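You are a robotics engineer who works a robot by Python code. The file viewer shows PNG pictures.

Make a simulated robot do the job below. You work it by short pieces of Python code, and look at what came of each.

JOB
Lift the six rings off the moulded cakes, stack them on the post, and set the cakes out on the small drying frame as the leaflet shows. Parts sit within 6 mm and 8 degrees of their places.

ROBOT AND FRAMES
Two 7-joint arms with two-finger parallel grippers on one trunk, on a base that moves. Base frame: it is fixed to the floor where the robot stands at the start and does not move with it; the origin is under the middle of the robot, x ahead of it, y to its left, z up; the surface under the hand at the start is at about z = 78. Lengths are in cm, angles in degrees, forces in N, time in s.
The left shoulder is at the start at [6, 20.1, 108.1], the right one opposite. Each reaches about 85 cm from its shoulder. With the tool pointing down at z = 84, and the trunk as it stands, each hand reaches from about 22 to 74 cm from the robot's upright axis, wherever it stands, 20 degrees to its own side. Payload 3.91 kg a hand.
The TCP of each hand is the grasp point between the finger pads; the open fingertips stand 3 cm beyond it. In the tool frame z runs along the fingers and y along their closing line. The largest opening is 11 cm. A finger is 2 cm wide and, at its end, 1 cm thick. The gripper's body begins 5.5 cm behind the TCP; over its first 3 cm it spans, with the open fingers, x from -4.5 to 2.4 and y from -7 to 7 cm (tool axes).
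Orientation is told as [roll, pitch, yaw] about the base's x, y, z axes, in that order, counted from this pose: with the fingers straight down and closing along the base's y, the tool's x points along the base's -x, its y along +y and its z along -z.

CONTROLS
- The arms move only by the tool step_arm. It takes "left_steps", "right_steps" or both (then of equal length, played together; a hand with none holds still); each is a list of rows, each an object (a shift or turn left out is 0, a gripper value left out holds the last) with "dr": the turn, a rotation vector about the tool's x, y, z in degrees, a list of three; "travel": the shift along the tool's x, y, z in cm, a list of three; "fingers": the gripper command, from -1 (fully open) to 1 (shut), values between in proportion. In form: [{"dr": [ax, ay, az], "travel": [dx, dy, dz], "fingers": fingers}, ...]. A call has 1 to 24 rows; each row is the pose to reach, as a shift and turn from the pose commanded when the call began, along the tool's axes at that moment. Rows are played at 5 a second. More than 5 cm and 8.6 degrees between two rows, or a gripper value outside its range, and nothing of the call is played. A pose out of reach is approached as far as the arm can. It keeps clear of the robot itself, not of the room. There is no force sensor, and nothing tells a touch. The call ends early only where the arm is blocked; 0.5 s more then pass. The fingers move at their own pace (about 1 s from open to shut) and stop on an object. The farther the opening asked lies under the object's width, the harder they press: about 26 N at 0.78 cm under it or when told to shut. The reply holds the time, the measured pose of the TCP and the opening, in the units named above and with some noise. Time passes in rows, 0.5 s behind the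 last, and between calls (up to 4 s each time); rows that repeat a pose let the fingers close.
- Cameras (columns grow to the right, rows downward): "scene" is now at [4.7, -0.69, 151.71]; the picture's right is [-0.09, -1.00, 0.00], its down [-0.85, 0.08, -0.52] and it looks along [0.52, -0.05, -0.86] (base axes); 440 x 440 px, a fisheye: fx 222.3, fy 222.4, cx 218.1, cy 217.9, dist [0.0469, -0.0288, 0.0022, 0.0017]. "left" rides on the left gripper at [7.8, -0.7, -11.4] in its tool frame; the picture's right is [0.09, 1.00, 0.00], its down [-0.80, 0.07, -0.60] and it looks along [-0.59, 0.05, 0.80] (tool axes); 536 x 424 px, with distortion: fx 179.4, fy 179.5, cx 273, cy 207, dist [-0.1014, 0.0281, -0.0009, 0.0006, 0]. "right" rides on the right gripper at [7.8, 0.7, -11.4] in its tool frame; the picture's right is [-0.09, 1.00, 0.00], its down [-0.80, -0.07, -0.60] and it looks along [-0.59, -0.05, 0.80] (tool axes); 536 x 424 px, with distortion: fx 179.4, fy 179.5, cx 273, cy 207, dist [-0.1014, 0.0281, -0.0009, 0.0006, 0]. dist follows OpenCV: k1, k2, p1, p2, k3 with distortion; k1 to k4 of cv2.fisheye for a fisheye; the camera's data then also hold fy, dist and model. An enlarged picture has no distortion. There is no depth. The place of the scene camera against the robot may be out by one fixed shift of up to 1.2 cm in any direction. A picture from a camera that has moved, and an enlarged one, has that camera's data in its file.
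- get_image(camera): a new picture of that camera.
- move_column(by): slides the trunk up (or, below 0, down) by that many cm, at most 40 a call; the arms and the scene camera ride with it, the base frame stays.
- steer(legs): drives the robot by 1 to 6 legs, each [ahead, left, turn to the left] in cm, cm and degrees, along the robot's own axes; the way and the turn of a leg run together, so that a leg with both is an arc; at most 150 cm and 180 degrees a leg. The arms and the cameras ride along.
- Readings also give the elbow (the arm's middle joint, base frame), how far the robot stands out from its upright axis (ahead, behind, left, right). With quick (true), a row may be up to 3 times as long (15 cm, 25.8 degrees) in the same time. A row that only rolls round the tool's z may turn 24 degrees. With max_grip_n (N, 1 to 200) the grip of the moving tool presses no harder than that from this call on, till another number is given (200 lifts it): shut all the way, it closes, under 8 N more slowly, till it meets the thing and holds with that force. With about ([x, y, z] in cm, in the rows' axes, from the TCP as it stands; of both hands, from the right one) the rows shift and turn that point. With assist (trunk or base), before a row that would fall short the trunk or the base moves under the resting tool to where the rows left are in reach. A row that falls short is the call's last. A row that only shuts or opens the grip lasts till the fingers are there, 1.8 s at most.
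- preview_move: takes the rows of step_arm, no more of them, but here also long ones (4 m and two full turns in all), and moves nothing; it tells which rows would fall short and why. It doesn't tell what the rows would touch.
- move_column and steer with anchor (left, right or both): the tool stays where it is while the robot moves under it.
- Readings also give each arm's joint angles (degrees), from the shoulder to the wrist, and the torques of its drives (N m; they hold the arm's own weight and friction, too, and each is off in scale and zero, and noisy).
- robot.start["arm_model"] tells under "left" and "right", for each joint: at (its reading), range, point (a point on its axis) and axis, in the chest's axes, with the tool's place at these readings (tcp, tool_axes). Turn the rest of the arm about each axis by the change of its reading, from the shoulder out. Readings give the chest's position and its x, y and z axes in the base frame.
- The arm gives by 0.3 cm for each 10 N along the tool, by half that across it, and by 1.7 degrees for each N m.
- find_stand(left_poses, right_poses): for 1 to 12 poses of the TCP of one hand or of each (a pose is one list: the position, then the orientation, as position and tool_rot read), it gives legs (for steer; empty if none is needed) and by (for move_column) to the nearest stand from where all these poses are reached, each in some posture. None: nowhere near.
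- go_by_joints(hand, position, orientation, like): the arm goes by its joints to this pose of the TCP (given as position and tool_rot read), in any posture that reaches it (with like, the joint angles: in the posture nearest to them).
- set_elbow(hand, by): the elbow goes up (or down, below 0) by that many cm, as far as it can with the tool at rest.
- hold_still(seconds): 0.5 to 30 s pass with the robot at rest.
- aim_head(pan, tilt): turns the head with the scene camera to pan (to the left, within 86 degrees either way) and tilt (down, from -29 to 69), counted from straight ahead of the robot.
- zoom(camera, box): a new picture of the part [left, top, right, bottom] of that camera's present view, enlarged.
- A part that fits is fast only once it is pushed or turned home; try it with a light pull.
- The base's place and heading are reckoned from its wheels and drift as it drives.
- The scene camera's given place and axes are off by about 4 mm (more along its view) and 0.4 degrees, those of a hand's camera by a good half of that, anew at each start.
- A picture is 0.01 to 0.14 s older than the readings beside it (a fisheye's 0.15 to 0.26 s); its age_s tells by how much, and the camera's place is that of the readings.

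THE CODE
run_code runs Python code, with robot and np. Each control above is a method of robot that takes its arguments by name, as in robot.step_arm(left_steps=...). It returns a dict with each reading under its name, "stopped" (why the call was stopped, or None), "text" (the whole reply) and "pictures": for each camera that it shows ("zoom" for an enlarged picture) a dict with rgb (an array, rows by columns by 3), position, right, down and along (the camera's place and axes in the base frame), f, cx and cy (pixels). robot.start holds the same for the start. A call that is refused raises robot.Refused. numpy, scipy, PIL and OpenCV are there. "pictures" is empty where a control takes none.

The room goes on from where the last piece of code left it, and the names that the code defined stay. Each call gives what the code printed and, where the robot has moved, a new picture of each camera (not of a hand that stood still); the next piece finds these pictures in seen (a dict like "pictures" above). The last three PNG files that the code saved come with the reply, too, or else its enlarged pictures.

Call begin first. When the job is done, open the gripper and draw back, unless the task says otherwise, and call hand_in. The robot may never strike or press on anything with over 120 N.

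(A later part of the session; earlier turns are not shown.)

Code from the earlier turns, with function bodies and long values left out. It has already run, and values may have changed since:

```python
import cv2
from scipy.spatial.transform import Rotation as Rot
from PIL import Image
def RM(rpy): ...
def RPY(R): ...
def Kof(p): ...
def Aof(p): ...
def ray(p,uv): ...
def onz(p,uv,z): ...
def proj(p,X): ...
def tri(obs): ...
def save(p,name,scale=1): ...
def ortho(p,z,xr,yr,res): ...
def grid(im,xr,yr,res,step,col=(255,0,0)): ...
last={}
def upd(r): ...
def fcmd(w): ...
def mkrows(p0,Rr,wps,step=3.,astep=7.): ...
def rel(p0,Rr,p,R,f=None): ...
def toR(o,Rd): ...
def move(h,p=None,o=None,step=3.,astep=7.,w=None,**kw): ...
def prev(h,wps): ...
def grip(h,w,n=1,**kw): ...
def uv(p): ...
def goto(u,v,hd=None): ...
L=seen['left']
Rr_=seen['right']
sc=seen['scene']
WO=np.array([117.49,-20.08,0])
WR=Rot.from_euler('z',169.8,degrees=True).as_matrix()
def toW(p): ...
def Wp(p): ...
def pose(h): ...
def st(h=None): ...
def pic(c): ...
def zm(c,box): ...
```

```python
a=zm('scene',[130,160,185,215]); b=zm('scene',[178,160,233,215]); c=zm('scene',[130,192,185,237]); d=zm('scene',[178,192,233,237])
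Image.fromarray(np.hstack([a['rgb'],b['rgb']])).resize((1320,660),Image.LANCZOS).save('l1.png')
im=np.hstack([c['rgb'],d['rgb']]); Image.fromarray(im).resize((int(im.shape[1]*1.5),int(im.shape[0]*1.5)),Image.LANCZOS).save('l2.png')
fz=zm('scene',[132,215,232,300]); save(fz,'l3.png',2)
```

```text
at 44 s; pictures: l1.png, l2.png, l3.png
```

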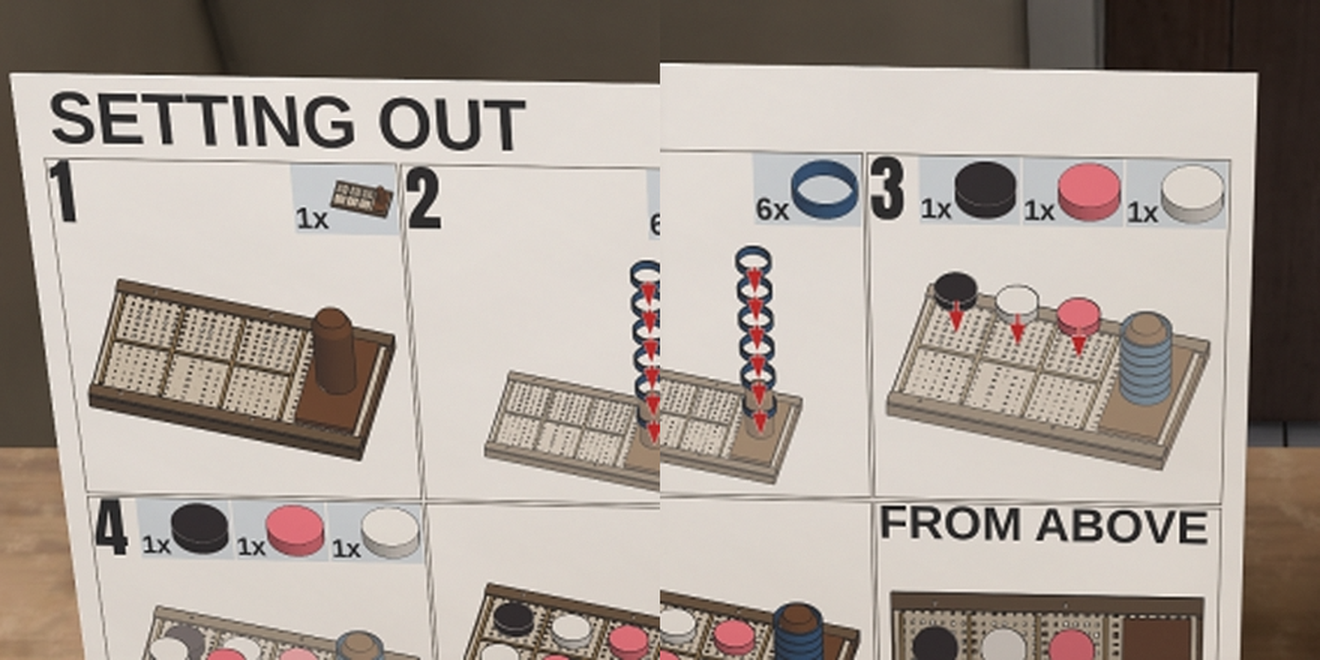

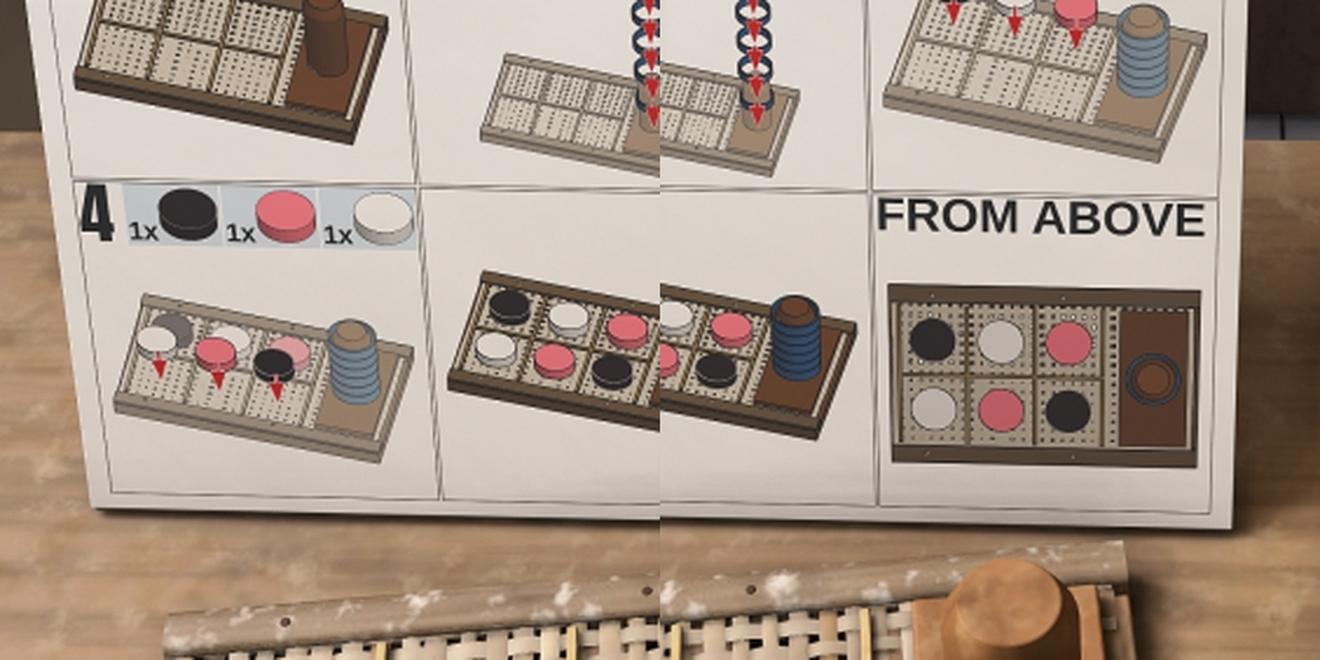

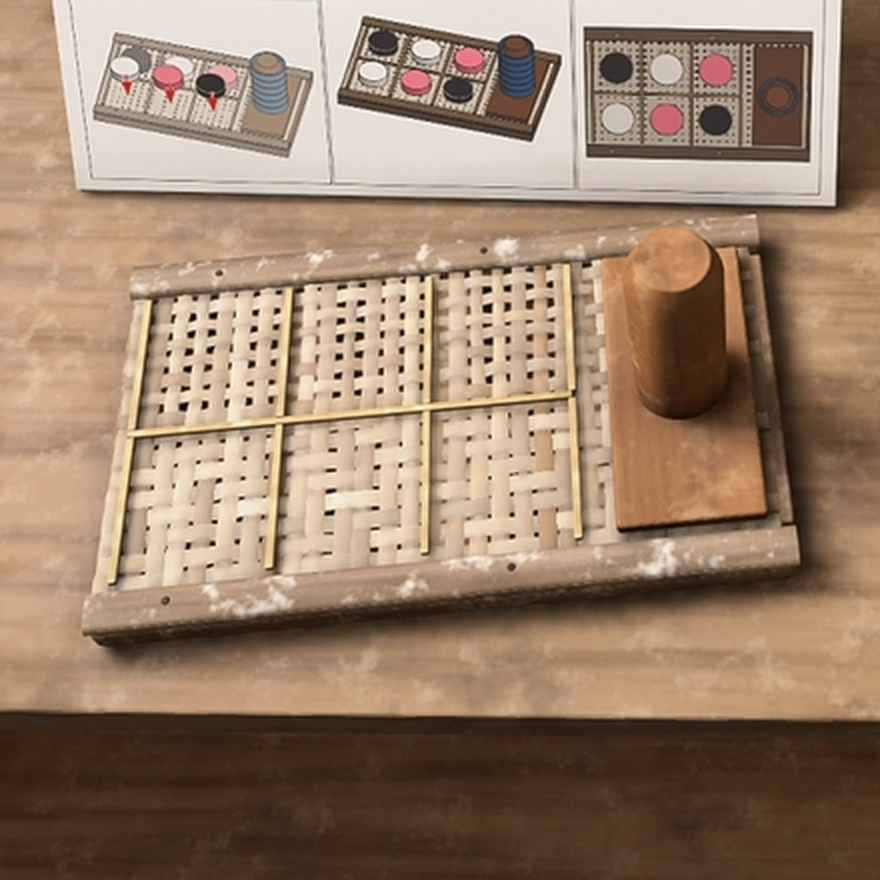

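```python
print('frame',onz(fz,np.array([[131,434],[574,396],[148,300],[111,583],[567,265],[579,538]])/2,80.5))
move('right',[45,-24,108],[0,0,0])
V=[]
move('right',[58,-24,97],[0,0,0]); st('right'); V.append(pic('right')); save(V[-1],'a.png',2)
move('right',[68,-24,97],[0,0,0]); st('right'); V.append(pic('right')); save(V[-1],'b.png',2)
```

```text
frame [[48.71 30.81 80.5 ]
 [50.85  9.32 80.5 ]
 [56.48 31.69 80.5 ]
 [41.   30.   80.5 ]
 [58.68 10.22 80.5 ]
 [43.26  8.57 80.5 ]]
right [ 58.08 -23.84  96.89] [ 0.   0.1 -0.1] open 10.99 j [2.1, 50.6, -0.6, 72.3, -23.2, 58.4, 10.1] elb [ 31.77 -28.44 134.11]
t 47.6 base [117.49, -20.07, 169.8] chest [117.73, -20.06, 114.0] stopped None
right [ 68.11 -24.18  97.03] [ 0.1  0.1 -0.1] open 10.99 j [2.3, 70.7, 0.6, 31.0, -21.0, 78.3, 2.3] elb [ 37.42 -25.31 124.1 ]
t 48.8 base [117.49, -20.07, 169.8] chest [117.69, -20.07, 114.0] stopped None
at 49 s; pictures: scene, right, a.png, b.png
```

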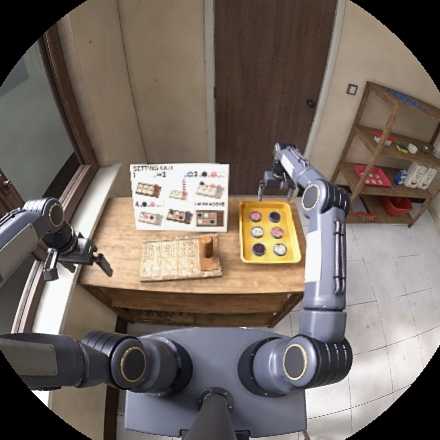

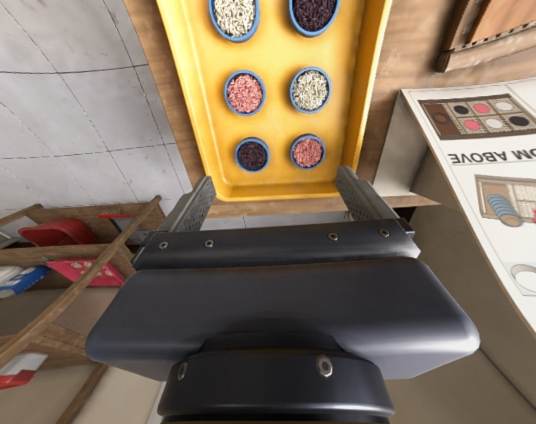

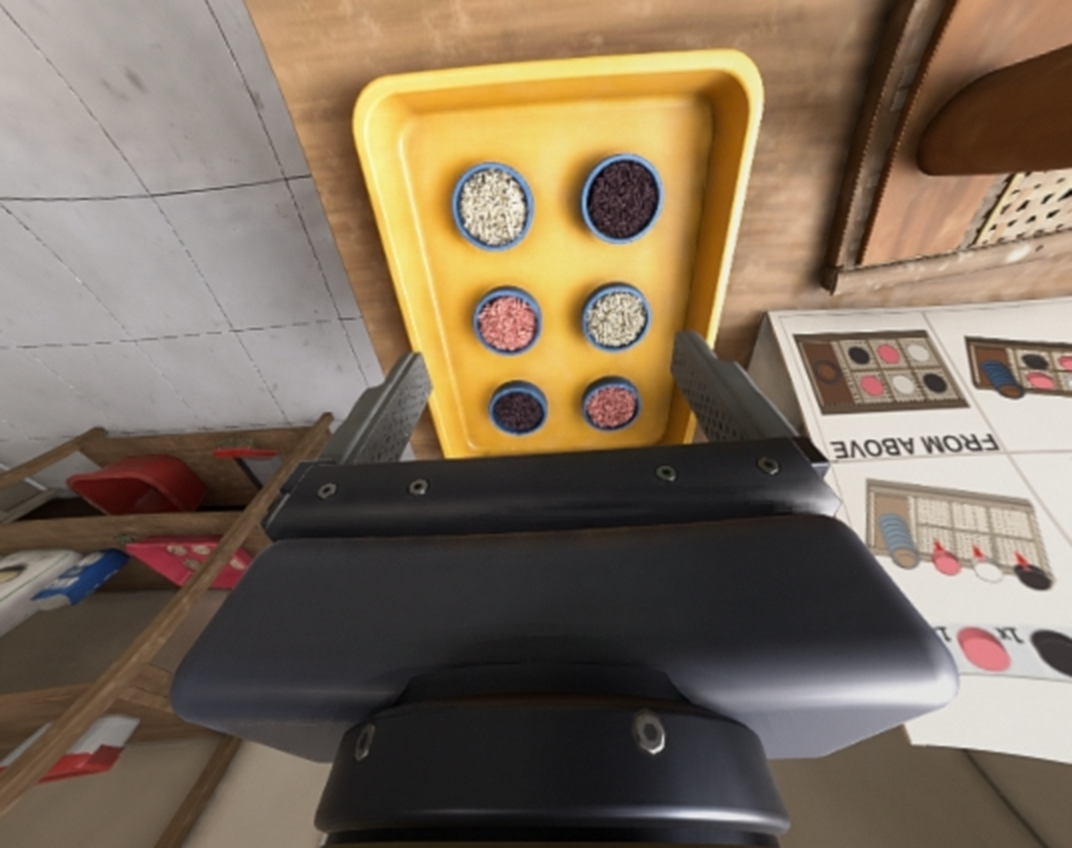

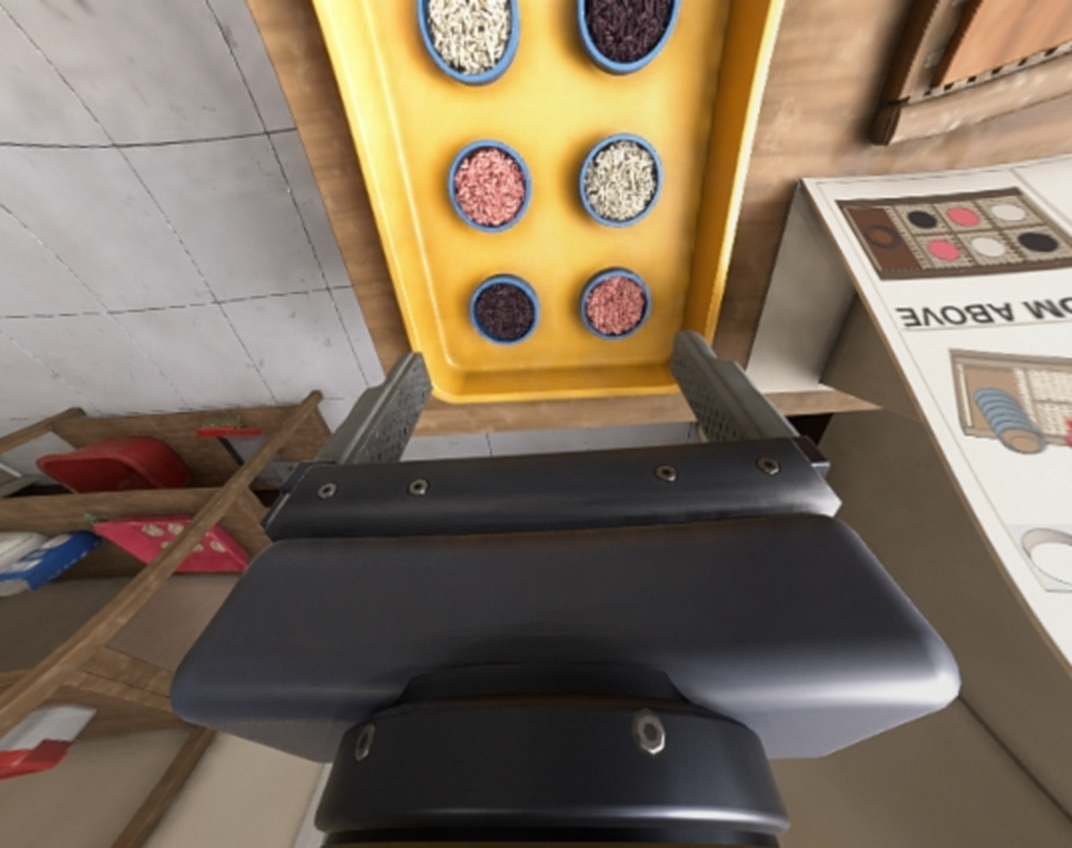

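```python
r=robot.get_image(camera='right'); print(r.keys()); print(r['text'])
P=[];C=[]
for i in range(10):
    r=upd(robot.hold_still(seconds=0.5)); p,R=pose('right'); q=pic('right'); P.append(np.r_[p,RPY(R)]); C.append(np.r_[q['position'],q['along']*57.3])
print(np.array(P)); print(np.array(C))
za=zm('right',[210,55,350,185]); save(za,'a.png',2)
zs=zm('scene',[235,195,305,268]); save(zs,'b.png',2)
```

```text
dict_keys(['stopped', 'text', 'taken', 'pictures'])
taken
[[ 68.09 -24.17  97.02  -0.    -0.1    0.  ]
 [ 68.1  -24.17  97.03   0.    -0.2   -0.2 ]
 [ 68.1  -24.17  97.03   0.    -0.2   -0.2 ]
 [ 68.1  -24.17  97.03   0.    -0.2   -0.2 ]
 [ 68.1  -24.17  97.03   0.    -0.2   -0.2 ]
 [ 68.1  -24.17  97.03   0.    -0.2   -0.2 ]
 [ 68.1  -24.17  97.03   0.    -0.2   -0.2 ]
 [ 68.1  -24.17  97.03   0.    -0.2   -0.2 ]
 [ 68.1  -24.17  97.03   0.    -0.2   -0.2 ]
 [ 68.1  -24.17  97.03   0.    -0.2   -0.2 ]]
[[ 60.23 -23.25 108.65  33.98  -3.03 -46.04]
 [ 60.36 -23.31 108.72  33.97  -3.12 -46.04]
 [ 60.36 -23.31 108.72  33.97  -3.12 -46.04]
 [ 60.36 -23.31 108.72  33.97  -3.12 -46.04]
 [ 60.36 -23.31 108.72  33.97  -3.12 -46.04]
 [ 60.36 -23.31 108.72  33.97  -3.12 -46.04]
 [ 60.36 -23.31 108.72  33.97  -3.12 -46.04]
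 [ 60.36 -23.31 108.72  33.97  -3.12 -46.04]
 [ 60.36 -23.31 108.72  33.97  -3.12 -46.04]
 [ 60.36 -23.31 108.72  33.97  -3.12 -46.04]]
at 54 s; pictures: scene, a.png, b.png
```

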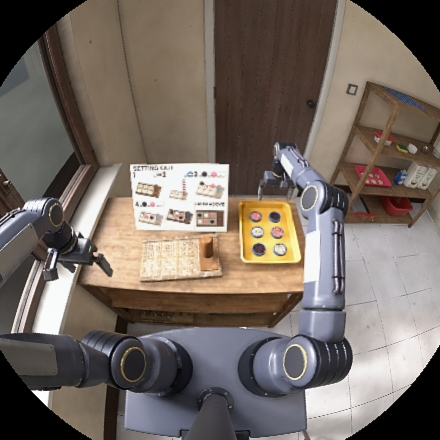

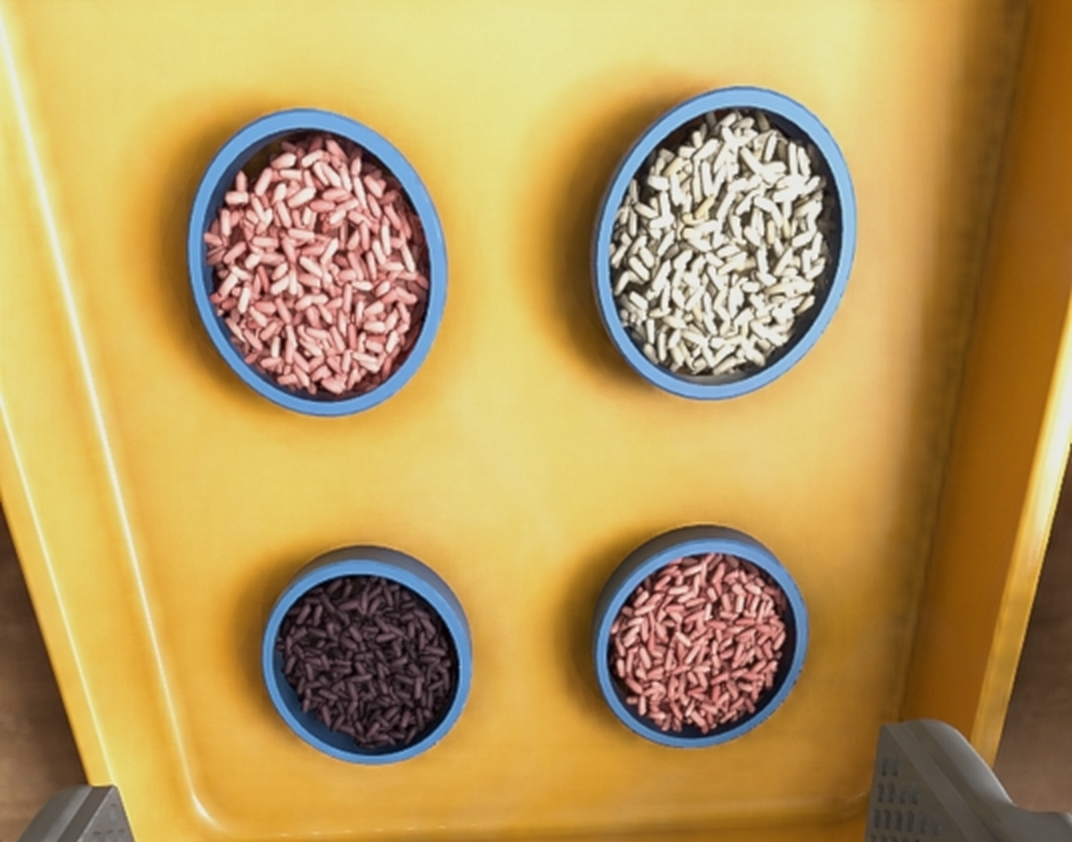

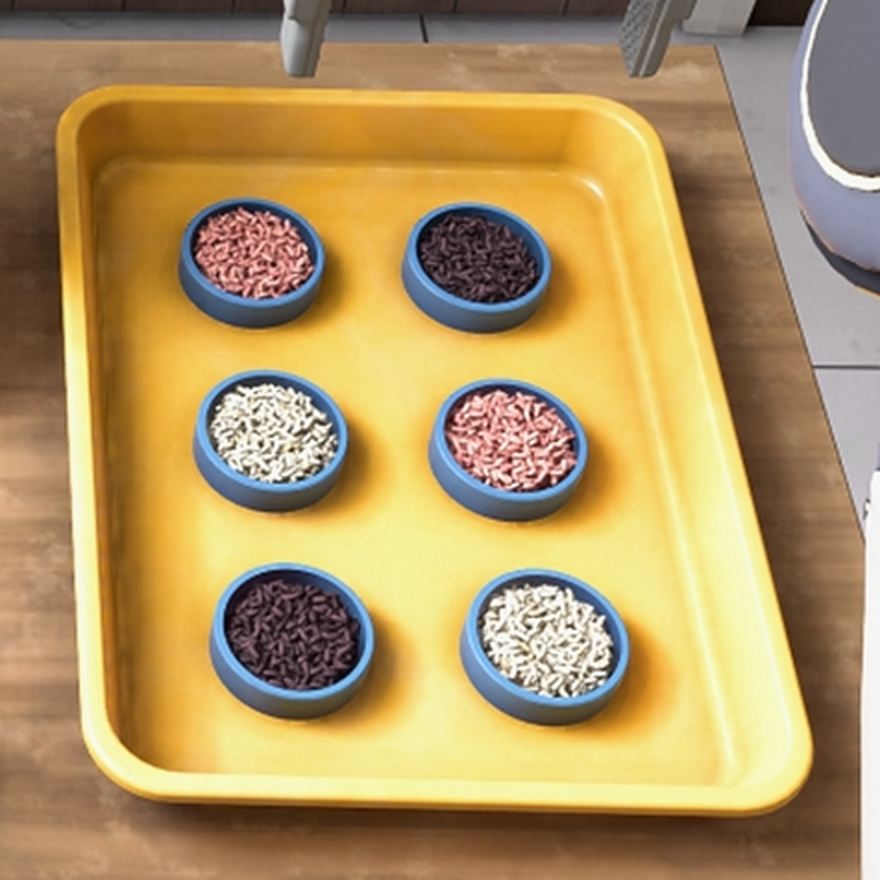

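```python
cmd={h:pose(h) for h in('left','right')}
cmd['right']=(np.array([68.08,-24.13,97.02]),RM([0,0,-0.05]))
resid={'left':[],'right':[]}
def play(h,rows,w=None,tol=1.0,**kw):
    r=None
    while rows:
        ch,rows=rows[:24],rows[24:]
        r=upd(robot.step_arm(**{h+'_steps':[rel(*cmd[h],a,b,None if w is None else fcmd(w)) for a,b in ch]},**kw))
        cmd[h]=ch[-1]
        p,R=pose(h); e=p-cmd[h][0]; er=np.degrees(Rot.from_matrix(R@cmd[h][1].T).as_rotvec())
        resid[h].append(np.r_[e,er])
        if r['stopped'] or np.linalg.norm(e)>tol:
            print('!! stopped',r['stopped'],'err',e); print(r['text']); raise RuntimeError('move short')
    return r
def path(h,wps,step=3.,astep=7.,w=None,hold=0,**kw):
    R=cmd[h][1]; ww=[]
    for p,o in wps:
        R=toR(o,R); ww.append((np.array(p,float),R))
    rows=mkrows(*cmd[h],ww,step,astep); rows+=rows[-1:]*hold
    return play(h,rows,w,**kw)
def move(h,p=None,o=None,**kw): return path(h,[(cmd[h][0] if p is None else p,o)],**kw)
def err(h): print(h,'cmd',cmd[h][0],RPY(cmd[h][1]),'resid',resid[h][-1],'open',last[h+'_opening'],'tq',last[h+'_joint torques'])
def look(c,X,pad=8,full=None):
    f=full or pic(c); u=proj(f,X); W=f['rgb'].shape[1];H=f['rgb'].shape[0]
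    a=np.maximum(u.min(0)-pad,0); b=np.minimum(u.max(0)+pad,[W-1,H-1])
    z=zm(c,[a[0],a[1],b[0],b[1]])
    if c!='scene': z['cmd']=cmd[c]; z['meas']=pose(c)
    return z
def circ(c,r,n=48):
    a=np.linspace(0,2*np.pi,n,endpoint=False); return np.array(c,float)+np.c_[r*np.cos(a),r*np.sin(a),0*a]
rings0=onz(zs,np.array([[292,630],[545,634],[272,428],[509,435],[254,252],[477,254]])/2,80.3)
print(rings0)
print(onz(V[0],np.array([[622,198],[493,205],[616,318],[507,322],[612,406],[519,410]])/2,80.3))
rings0=onz(V[0],np.array([[622,198],[493,205],[616,318],[507,322],[612,406],[519,410]])/2,80.3)
RV=[]
for p,o in [([60,-24,91],[0,0,0]),([53,-24,91],[0,0,0]),([48,-24,95],[0,0,0]),([55,-17,91],[0,0,50]),([54,-31,91],[0,0,-50]),([52,-31,91],[0,0,-90]),([52,-24,92],[0,-25,0])]:
    move('right',p,o,hold=1); err('right')
    f=pic('right')
    for k in (0,1):
        RV.append((k,len(RV)//2,look('right',circ(rings0[k],3.6),full=f)))
def montage(ims,name,n=4,sz=300):
    T=[]
    for im in ims:
        im=im['rgb'] if isinstance(im,dict) else im
        s=sz/max(im.shape[:2]); t=np.zeros((sz,sz,3),np.uint8); q=cv2.resize(im,None,fx=s,fy=s,interpolation=cv2.INTER_AREA if s<1 else cv2.INTER_CUBIC)[:sz,:sz]; t[:q.shape[0],:q.shape[1]]=q; T.append(t)
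    while len(T)%n: T.append(T[0]*0)
    Image.fromarray(np.vstack([np.hstack(T[i:i+n]) for i in range(0,len(T),n)])).save(name)
montage([v[2] for v in RV],'a.png')
```

```text
[[ 54.13 -17.2   80.3 ]
 [ 53.97 -26.33  80.3 ]
 [ 63.19 -17.51  80.3 ]
 [ 62.86 -26.57  80.3 ]
 [ 72.07 -17.79  80.3 ]
 [ 71.97 -26.86  80.3 ]]
[[ 52.76 -18.02  80.3 ]
 [ 52.43 -26.99  80.3 ]
 [ 61.55 -18.32  80.3 ]
 [ 61.13 -27.27  80.3 ]
 [ 70.39 -18.49  80.3 ]
 [ 70.07 -27.45  80.3 ]]
right cmd [ 60. -24.  91.] [0. 0. 0.] resid [ 0.13  0.08  0.02 -0.   -0.2  -0.2 ] open 10.99 tq [-7.08, -24.39, 1.69, -6.2, 0.1, 0.1, -0.01]
right cmd [ 53. -24.  91.] [0. 0. 0.] resid [-0.11  0.01  0.19 -0.   -0.3  -0.2 ] open 10.99 tq [-6.35, -20.78, 1.91, -4.98, 0.11, 0.11, 0.01]
right cmd [ 48. -24.  95.] [0. 0. 0.] resid [-0.27  0.02  0.18  0.   -0.1   0.  ] open 10.99 tq [-5.13, -17.9, 1.95, -4.96, 0.12, 0.1, 0.01]
right cmd [ 55. -17.  91.] [ 0.  0. 50.] resid [ 0.    0.05  0.08 -0.24 -0.45  0.1 ] open 10.99 tq [-7.15, -22.93, 2.15, -4.42, 0.02, -0.05, 0.1]
right cmd [ 54. -31.  91.] [  0.   0. -50.] resid [-0.13 -0.01  0.06 -0.01 -0.14  0.1 ] open 10.99 tq [-7.17, -22.47, 0.76, -5.4, 0.02, 0.09, 0.07]
right cmd [ 52. -31.  91.] [  0.   0. -90.] resid [ 0.1  -0.11 -0.09 -0.2  -0.2  -0.2 ] open 10.99 tq [-6.32, -21.26, 0.1, -4.86, -0.03, -0.04, 0.0]
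right cmd [ 52. -24.  92.] [  0. -25.  -0.] resid [-0.04 -0.04 -0.09 -0.09 -0.1   0.36] open 10.99 tq [-5.31, -17.72, 0.77, -4.34, -0.04, -0.42, 0.01]
at 68 s; pictures: scene, right, a.png
```

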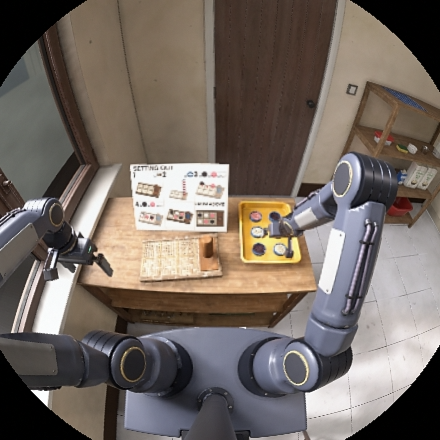

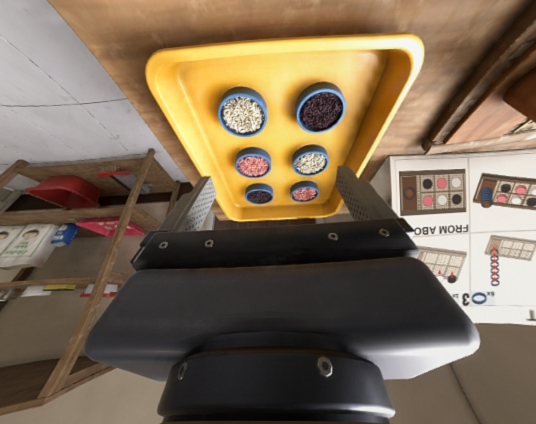

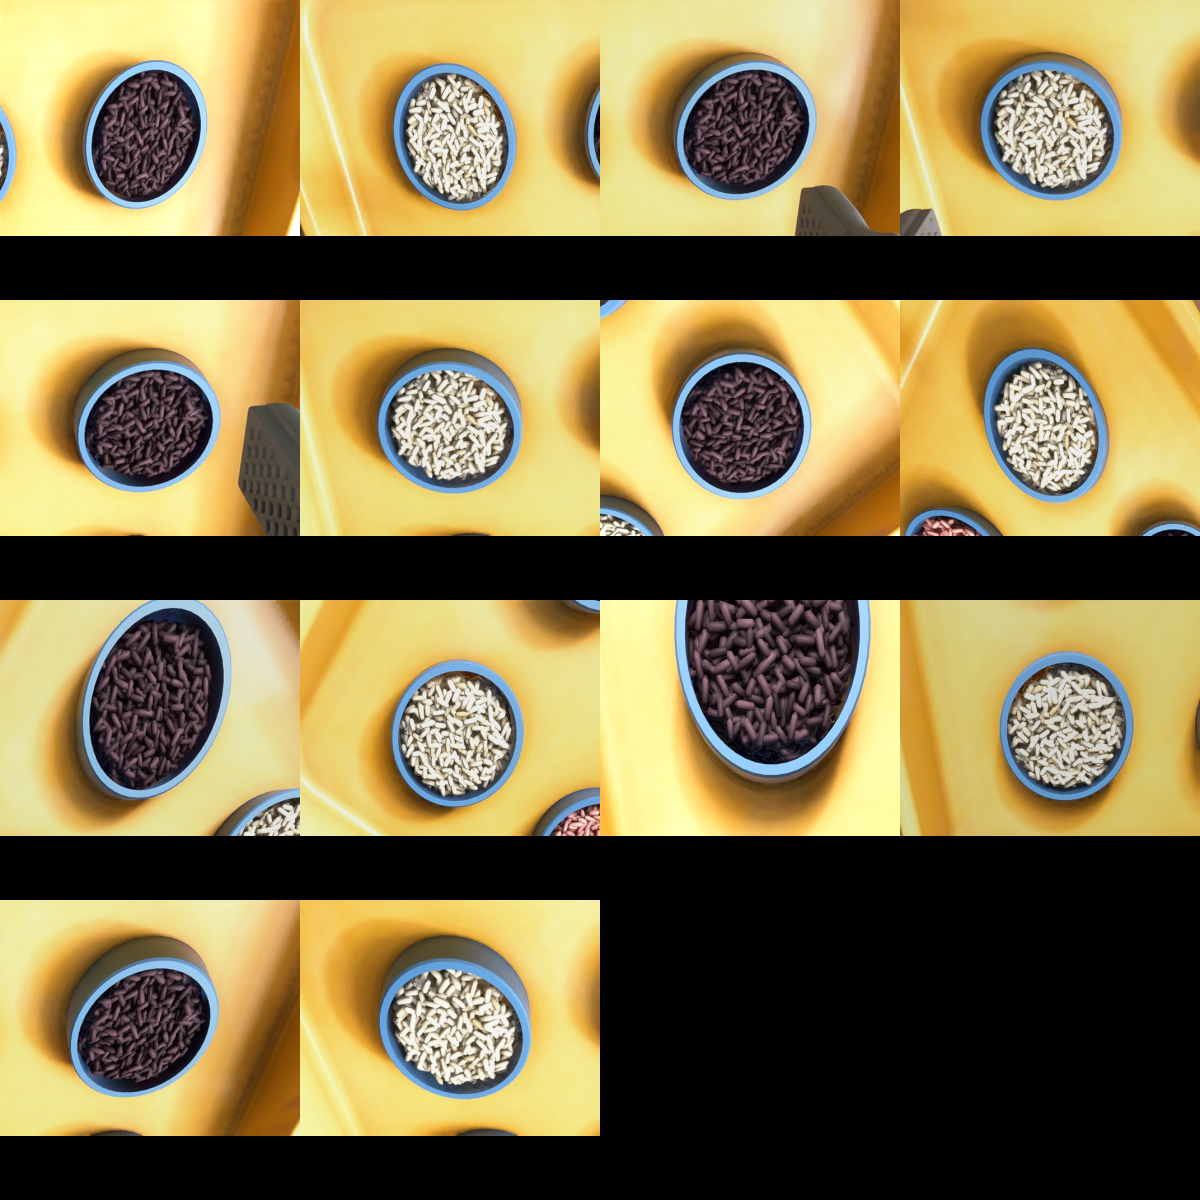

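```python
from scipy.optimize import least_squares
from scipy import ndimage as ndi
def rim_pts(p,c,r0=2.75,n=72):
    im=p['rgb'].astype(np.float32); S=ndi.gaussian_filter(im[...,2]-0.3*im[...,0],0.8); B=ndi.gaussian_filter(im[...,2]-im[...,0],0.8)
    rs=np.linspace(r0-1.1,r0+0.8,191); out=[];inn=[]
    for a in np.linspace(0,2*np.pi,n,endpoint=False):
        X=np.array(c)+np.c_[rs*np.cos(a),rs*np.sin(a),0*rs]; u=proj(p,X)
        if u.min()<2 or u[:,0].max()>im.shape[1]-3 or u[:,1].max()>im.shape[0]-3: continue
        s=ndi.map_coordinates(S,[u[:,1],u[:,0]],order=1); b=ndi.map_coordinates(B,[u[:,1],u[:,0]],order=1)
        sc_=np.where(b>35,s,0); k=int(np.argmax(ndi.uniform_filter1d(sc_,15)))
        if sc_[k]<110: continue
        g=np.gradient(ndi.gaussian_filter1d(im2:=ndi.map_coordinates(ndi.gaussian_filter(im[...,2],0.8),[u[:,1],u[:,0]],order=1)+b*0.5,1.5))
        if k<3 or k>187: continue
        o=k+int(np.argmin(g[k:k+32])); i=max(k-32,0)+int(np.argmax(g[max(k-32,0):k]))
        out.append(u[o]); inn.append(u[i])
    return np.array(out),np.array(inn)
def fitc(P,r=None):
    c0=P[:,:2].mean(0)
    if r is None:
        s=least_squares(lambda x:np.linalg.norm(P[:,:2]-x[:2],axis=1)-x[2],np.r_[c0,2.7],loss='soft_l1',f_scale=0.02); return s.x,np.median(abs(s.fun))
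    s=least_squares(lambda x:np.linalg.norm(P[:,:2]-x[:2],axis=1)-r,c0,loss='soft_l1',f_scale=0.02); return np.r_[s.x,r],np.median(abs(s.fun))
E=[]
for k,v,p in RV:
    o,i=rim_pts(p,rings0[k]); E.append((o,i))
    print(k,v,len(o),*fitc(onz(p,o,80.3)),*fitc(onz(p,i,80.3)))
# nominal hand-eye from the readings
HE=[(p['meas'][1].T@(p['position']-p['meas'][0]),p['meas'][1].T@Aof(p)) for k,v,p in RV]
print(np.array([h[0] for h in HE])[::2])
he_t=np.mean([h[0] for h in HE],0); he_R=Rot.from_matrix([h[1] for h in HE]).mean().as_matrix(); print(he_t,he_R)
```

```text
0 0 72 [ 53.11 -18.07   2.81] 0.007312194763558155 [ 53.1  -18.09   2.53] 0.0026172231001611035
1 0 72 [ 52.82 -27.04   2.83] 0.008702600728980103 [ 52.82 -27.09   2.52] 0.0025512838201551258
0 1 72 [ 52.96 -18.07   2.82] 0.00872475948578666 [ 52.99 -18.09   2.53] 0.003233637015306101
1 1 72 [ 52.66 -27.06   2.83] 0.008061141734256205 [ 52.69 -27.11   2.53] 0.002840016986086713
0 2 72 [ 52.87 -18.07   2.83] 0.00952885023768646 [ 52.9  -18.09   2.54] 0.003249788363367534
1 2 72 [ 52.59 -27.1    2.84] 0.009905115951334365 [ 52.62 -27.14   2.54] 0.0040435546104793385
0 3 72 [ 53.03 -18.21   2.82] 0.007724441165050111 [ 53.04 -18.24   2.54] 0.0031149896130762134
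1 3 72 [ 52.74 -27.24   2.85] 0.013466348894972002 [ 52.76 -27.29   2.54] 0.0025964472272343997
0 4 53 [ 53.13 -18.03   2.82] 0.007213238079176065 [ 53.13 -18.05   2.54] 0.002495734864682131
1 4 72 [ 52.82 -27.08   2.84] 0.00762229702142192 [ 52.84 -27.12   2.54] 0.002605184118777082
0 5 41 [ 53.36 -18.04   2.85] 0.011497107448890542 [ 53.35 -18.1    2.54] 0.003203684538285234
1 5 72 [ 53.07 -27.08   2.84] 0.007471483452581973 [ 53.07 -27.13   2.54] 0.0029869246985201325
0 6 72 [ 52.74 -18.09   2.8 ] 0.010062328250175723 [ 52.78 -18.1    2.51] 0.0028235863121803817
1 6 72 [ 52.44 -27.02   2.8 ] 0.008697863233295466 [ 52.48 -27.06   2.51] 0.0036914494378677
[[  7.87   0.62 -11.41]
 [  7.73   0.74 -11.38]
 [  7.71   0.71 -11.25]
 [  7.82   0.71 -11.39]
 [  7.66   0.68 -11.43]
 [  7.84   0.44 -11.48]
 [  7.84   0.73 -11.44]]
[  7.78   0.66 -11.4 ] [[-0.09 -0.8  -0.59]
 [ 1.   -0.07 -0.05]
 [ 0.   -0.59  0.8 ]]
at 68 s; pictures: none, as the robot has not moved
```

```python
he_t0=np.array([7.8,0.7,-11.4]); 
def cam_from(p,tool,t,Rm):
    q=dict(p); q['position']=tool[0]+tool[1]@t; A=tool[1]@Rm; q['right'],q['down'],q['along']=A.T; return q
def best_tool(p):
    # blend of commanded pose, TCP reading and camera reading
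    pc,Rc=p['cmd']; pm,Rm=p['meas']
    Rk=Aof(p)@he_R.T; pk=p['position']-Rk@he_t0
    R=Rot.from_matrix([Rc,Rm,Rk]).mean(weights=[2,1,1]).as_matrix()
    return (0.5*pc+0.25*pm+0.25*pk,R)
def res(x,tool,show=False):
    t=he_t0+x[:3]; Rm=Rot.from_rotvec(np.radians(x[3:6])).as_matrix()@he_R; out=[]
    for (k,v,p),(o,i) in zip(RV,E):
        T=tool(p); d=x[13+3*v:16+3*v]; q=cam_from(p,(T[0]+d,T[1]),t,Rm)
        out.append((np.linalg.norm(onz(q,i,x[10])[:,:2]-x[6+2*k:8+2*k],axis=1)-x[11])/0.1)
        out.append((np.linalg.norm(onz(q,o,x[10])[:,:2]-x[6+2*k:8+2*k],axis=1)-x[12])/0.3)
    out+= [x[13:]/0.06,x[:3]/0.25,x[3:6]/0.3]
    return np.concatenate(out)
x0=np.r_[np.zeros(6),53,-18,52.7,-27,80.3,2.53,2.83,np.zeros(21)]
for name,tool in(('cmd',lambda p:p['cmd']),('meas',lambda p:p['meas']),('blend',best_tool)):
    s=least_squares(res,x0,args=(tool,)); print(name,s.cost,s.x[:13]); print(s.x[13:].reshape(-1,3).T)
print(np.mean(resid['right'],0))
```

```text
cmd 35.97777648848653 [ -0.17  -0.13   0.13   0.06  -0.17  -0.18  53.25 -18.22  52.99 -27.26
  80.14   2.53   2.83]
[[-0.    0.01 -0.01  0.01 -0.01 -0.02  0.02]
 [ 0.04  0.03 -0.02 -0.03 -0.02 -0.01  0.  ]
 [ 0.04  0.09 -0.02 -0.01 -0.03 -0.03 -0.03]]
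meas 40.43992122096496 [ -0.18  -0.14  -0.15   0.02  -0.12   0.14  53.43 -18.09  53.11 -27.39
  79.8    2.61   2.92]
[[-0.02 -0.02  0.02 -0.02  0.14 -0.07 -0.02]
 [-0.09  0.04 -0.01  0.01 -0.07  0.08  0.04]
 [ 0.07 -0.01 -0.03 -0.04 -0.03  0.03  0.02]]
blend 31.956587960318714 [ -0.15  -0.12   0.04   0.05  -0.15  -0.06  53.29 -18.16  53.01 -27.3
  79.98   2.56   2.86]
[[-0.01 -0.   -0.   -0.01  0.04 -0.03  0.01]
 [-0.01  0.02 -0.01 -0.01 -0.02  0.02  0.  ]
 [ 0.05  0.04 -0.02 -0.02 -0.03 -0.01 -0.  ]]
[-0.05  0.    0.05 -0.08 -0.21 -0.01]
at 68 s; pictures: none, as the robot has not moved
```

```python
s=least_squares(res,x0,args=(lambda p:p['cmd'],))
HT=he_t0+s.x[:3]; HR=Rot.from_rotvec(np.radians(s.x[3:6])).as_matrix()@he_R
def cal(p): return cam_from(p,p['cmd'],HT,HR)
def rpic():
    p=pic('right'); p['cmd']=cmd['right']; p['meas']=pose('right'); return cal(p)
def rlook(X,pad=8,full=None): return cal(look('right',X,pad,full or rpic()))
RVc=[(k,v,cal(p)) for k,v,p in RV]
move('right',[48,-22,101],[0,0,0])
post0=np.array([49.5,3.0,0]); FV=[]
box3=lambda c,r,z0,z1: np.vstack([circ(c+[0,0,z0],r),circ(c+[0,0,z1],r)])
frame0=np.array([[41,31,80],[57,33,80],[60,9,80],[42,7,80]])
for p,o in [([48,-12,100],[0,0,-90]),([49,-4,100],[0,0,-90]),([57,3,101],[0,0,0]),([56,19,100],[0,0,0]),([48,19,100],[0,0,0])]:
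    move('right',p,o,hold=1); err('right'); f=rpic()
    FV.append((f,rlook(box3(post0,3,80,92),full=f),rlook(frame0,full=f)))
montage([v[0] for v in FV],'a.png',3,450); montage([v[1] for v in FV],'b.png',3,450); montage([v[2] for v in FV],'c.png',3,450)
```

```text
right cmd [ 48. -12. 100.] [  0.   0. -90.] resid [-0.06  0.04 -0.04  0.1  -0.1   0.2 ] open 10.99 tq [-5.56, -17.41, 0.81, -5.53, 0.03, 0.03, 0.05]
Traceback (most recent call last):
  File "code19", line 15, in <module>
    FV.append((f,rlook(box3(post0,3,80,92),full=f),rlook(frame0,full=f)))
                                                   ~~~~~^^^^^^^^^^^^^^^
  File "code19", line 7, in rlook
    def rlook(X,pad=8,full=None): return cal(look('right',X,pad,full or rpic()))
                                             ~~~~^^^^^^^^^^^^^^^^^^^^^^^^^^^^^^
  File "code16", line 27, in look
    z=zm(c,[a[0],a[1],b[0],b[1]])
  File "code12", line 14, in zm
    def zm(c,box): return Wp(robot.zoom(camera=c,box=[int(b) for b in box])['pictures']['zoom'])
                             ~~~~~~~~~~^^^^^^^^^^^^^^^^^^^^^^^^^^^^^^^^^^^^
Refused: -26 is not a number from 0 to 424
at 73 s; pictures: scene, right, 103_zoom.png
```

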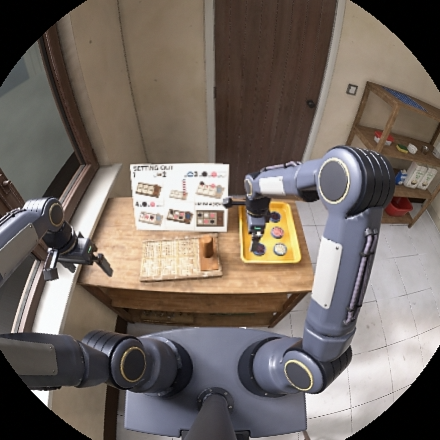

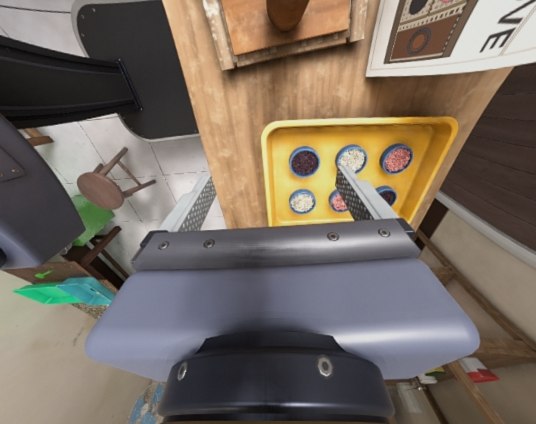

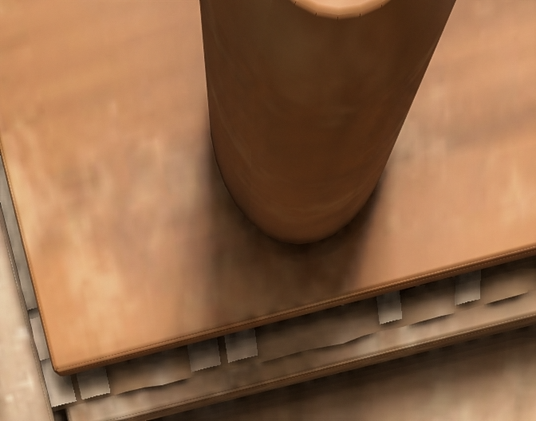

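```python
def look(c,X,pad=8,full=None):
    f=full or pic(c); u=proj(f,X); W=f['rgb'].shape[1];H=f['rgb'].shape[0]
    a=np.clip(u.min(0)-pad,0,[W-30,H-30]); b=np.clip(u.max(0)+pad,a+25,[W-1,H-1])
    z=zm(c,[a[0],a[1],b[0],b[1]])
    if c!='scene': z['cmd']=cmd[c]; z['meas']=pose(c)
    return z
FV=[]
for p,o in [([49,-2,100],[0,0,-90]),([49,9,100],[0,0,-90]),([57,3,101],[0,0,0]),([56,19,100],[0,0,0]),([48,19,100],[0,0,0]),([45,3,100],[0,0,0])]:
    move('right',p,o,hold=1); err('right'); f=rpic()
    FV.append((f,rlook(box3(post0,3,80,92),full=f),rlook(frame0,full=f)))
montage([v[0] for v in FV],'a.png',3,450); montage([v[1] for v in FV],'b.png',3,450); montage([v[2] for v in FV],'c.png',3,450)
```

```text
right cmd [ 49.  -2. 100.] [  0.   0. -90.] resid [-0.09  0.06 -0.05  0.1  -0.1   0.2 ] open 10.99 tq [-6.24, -20.09, 0.87, -5.7, 0.1, -0.08, 0.08]
right cmd [ 49.   9. 100.] [  0.   0. -90.] resid [-0.16  0.15 -0.01  0.1  -0.2   0.2 ] open 10.99 tq [-5.38, -21.92, 0.59, -6.7, 0.1, 0.04, 0.02]
right cmd [ 57.   3. 101.] [ 0.  0. -0.] resid [-0.21  0.    0.03 -0.2  -0.5   0.2 ] open 10.99 tq [-7.04, -24.65, 1.55, -6.21, 0.03, -0.05, 0.12]
right cmd [ 56.  19. 100.] [0. 0. 0.] resid [-0.16 -0.14 -0.05 -0.2  -0.4   0.1 ] open 10.99 tq [-6.64, -28.82, 0.84, -6.64, 0.05, -0.05, 0.09]
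right cmd [ 48.  19. 100.] [0. 0. 0.] resid [-0.1  -0.13 -0.14 -0.2  -0.3  -0.  ] open 10.99 tq [-5.63, -24.93, 1.9, -6.72, 0.12, 0.09, 0.0]
right cmd [ 45.   3. 100.] [0. 0. 0.] resid [-0.06 -0.09  0.11  0.1  -0.1   0.2 ] open 10.99 tq [-6.01, -18.56, 1.9, -5.84, 0.06, 0.08, 0.04]
at 83 s; pictures: scene, right, a.png, b.png, c.png
```

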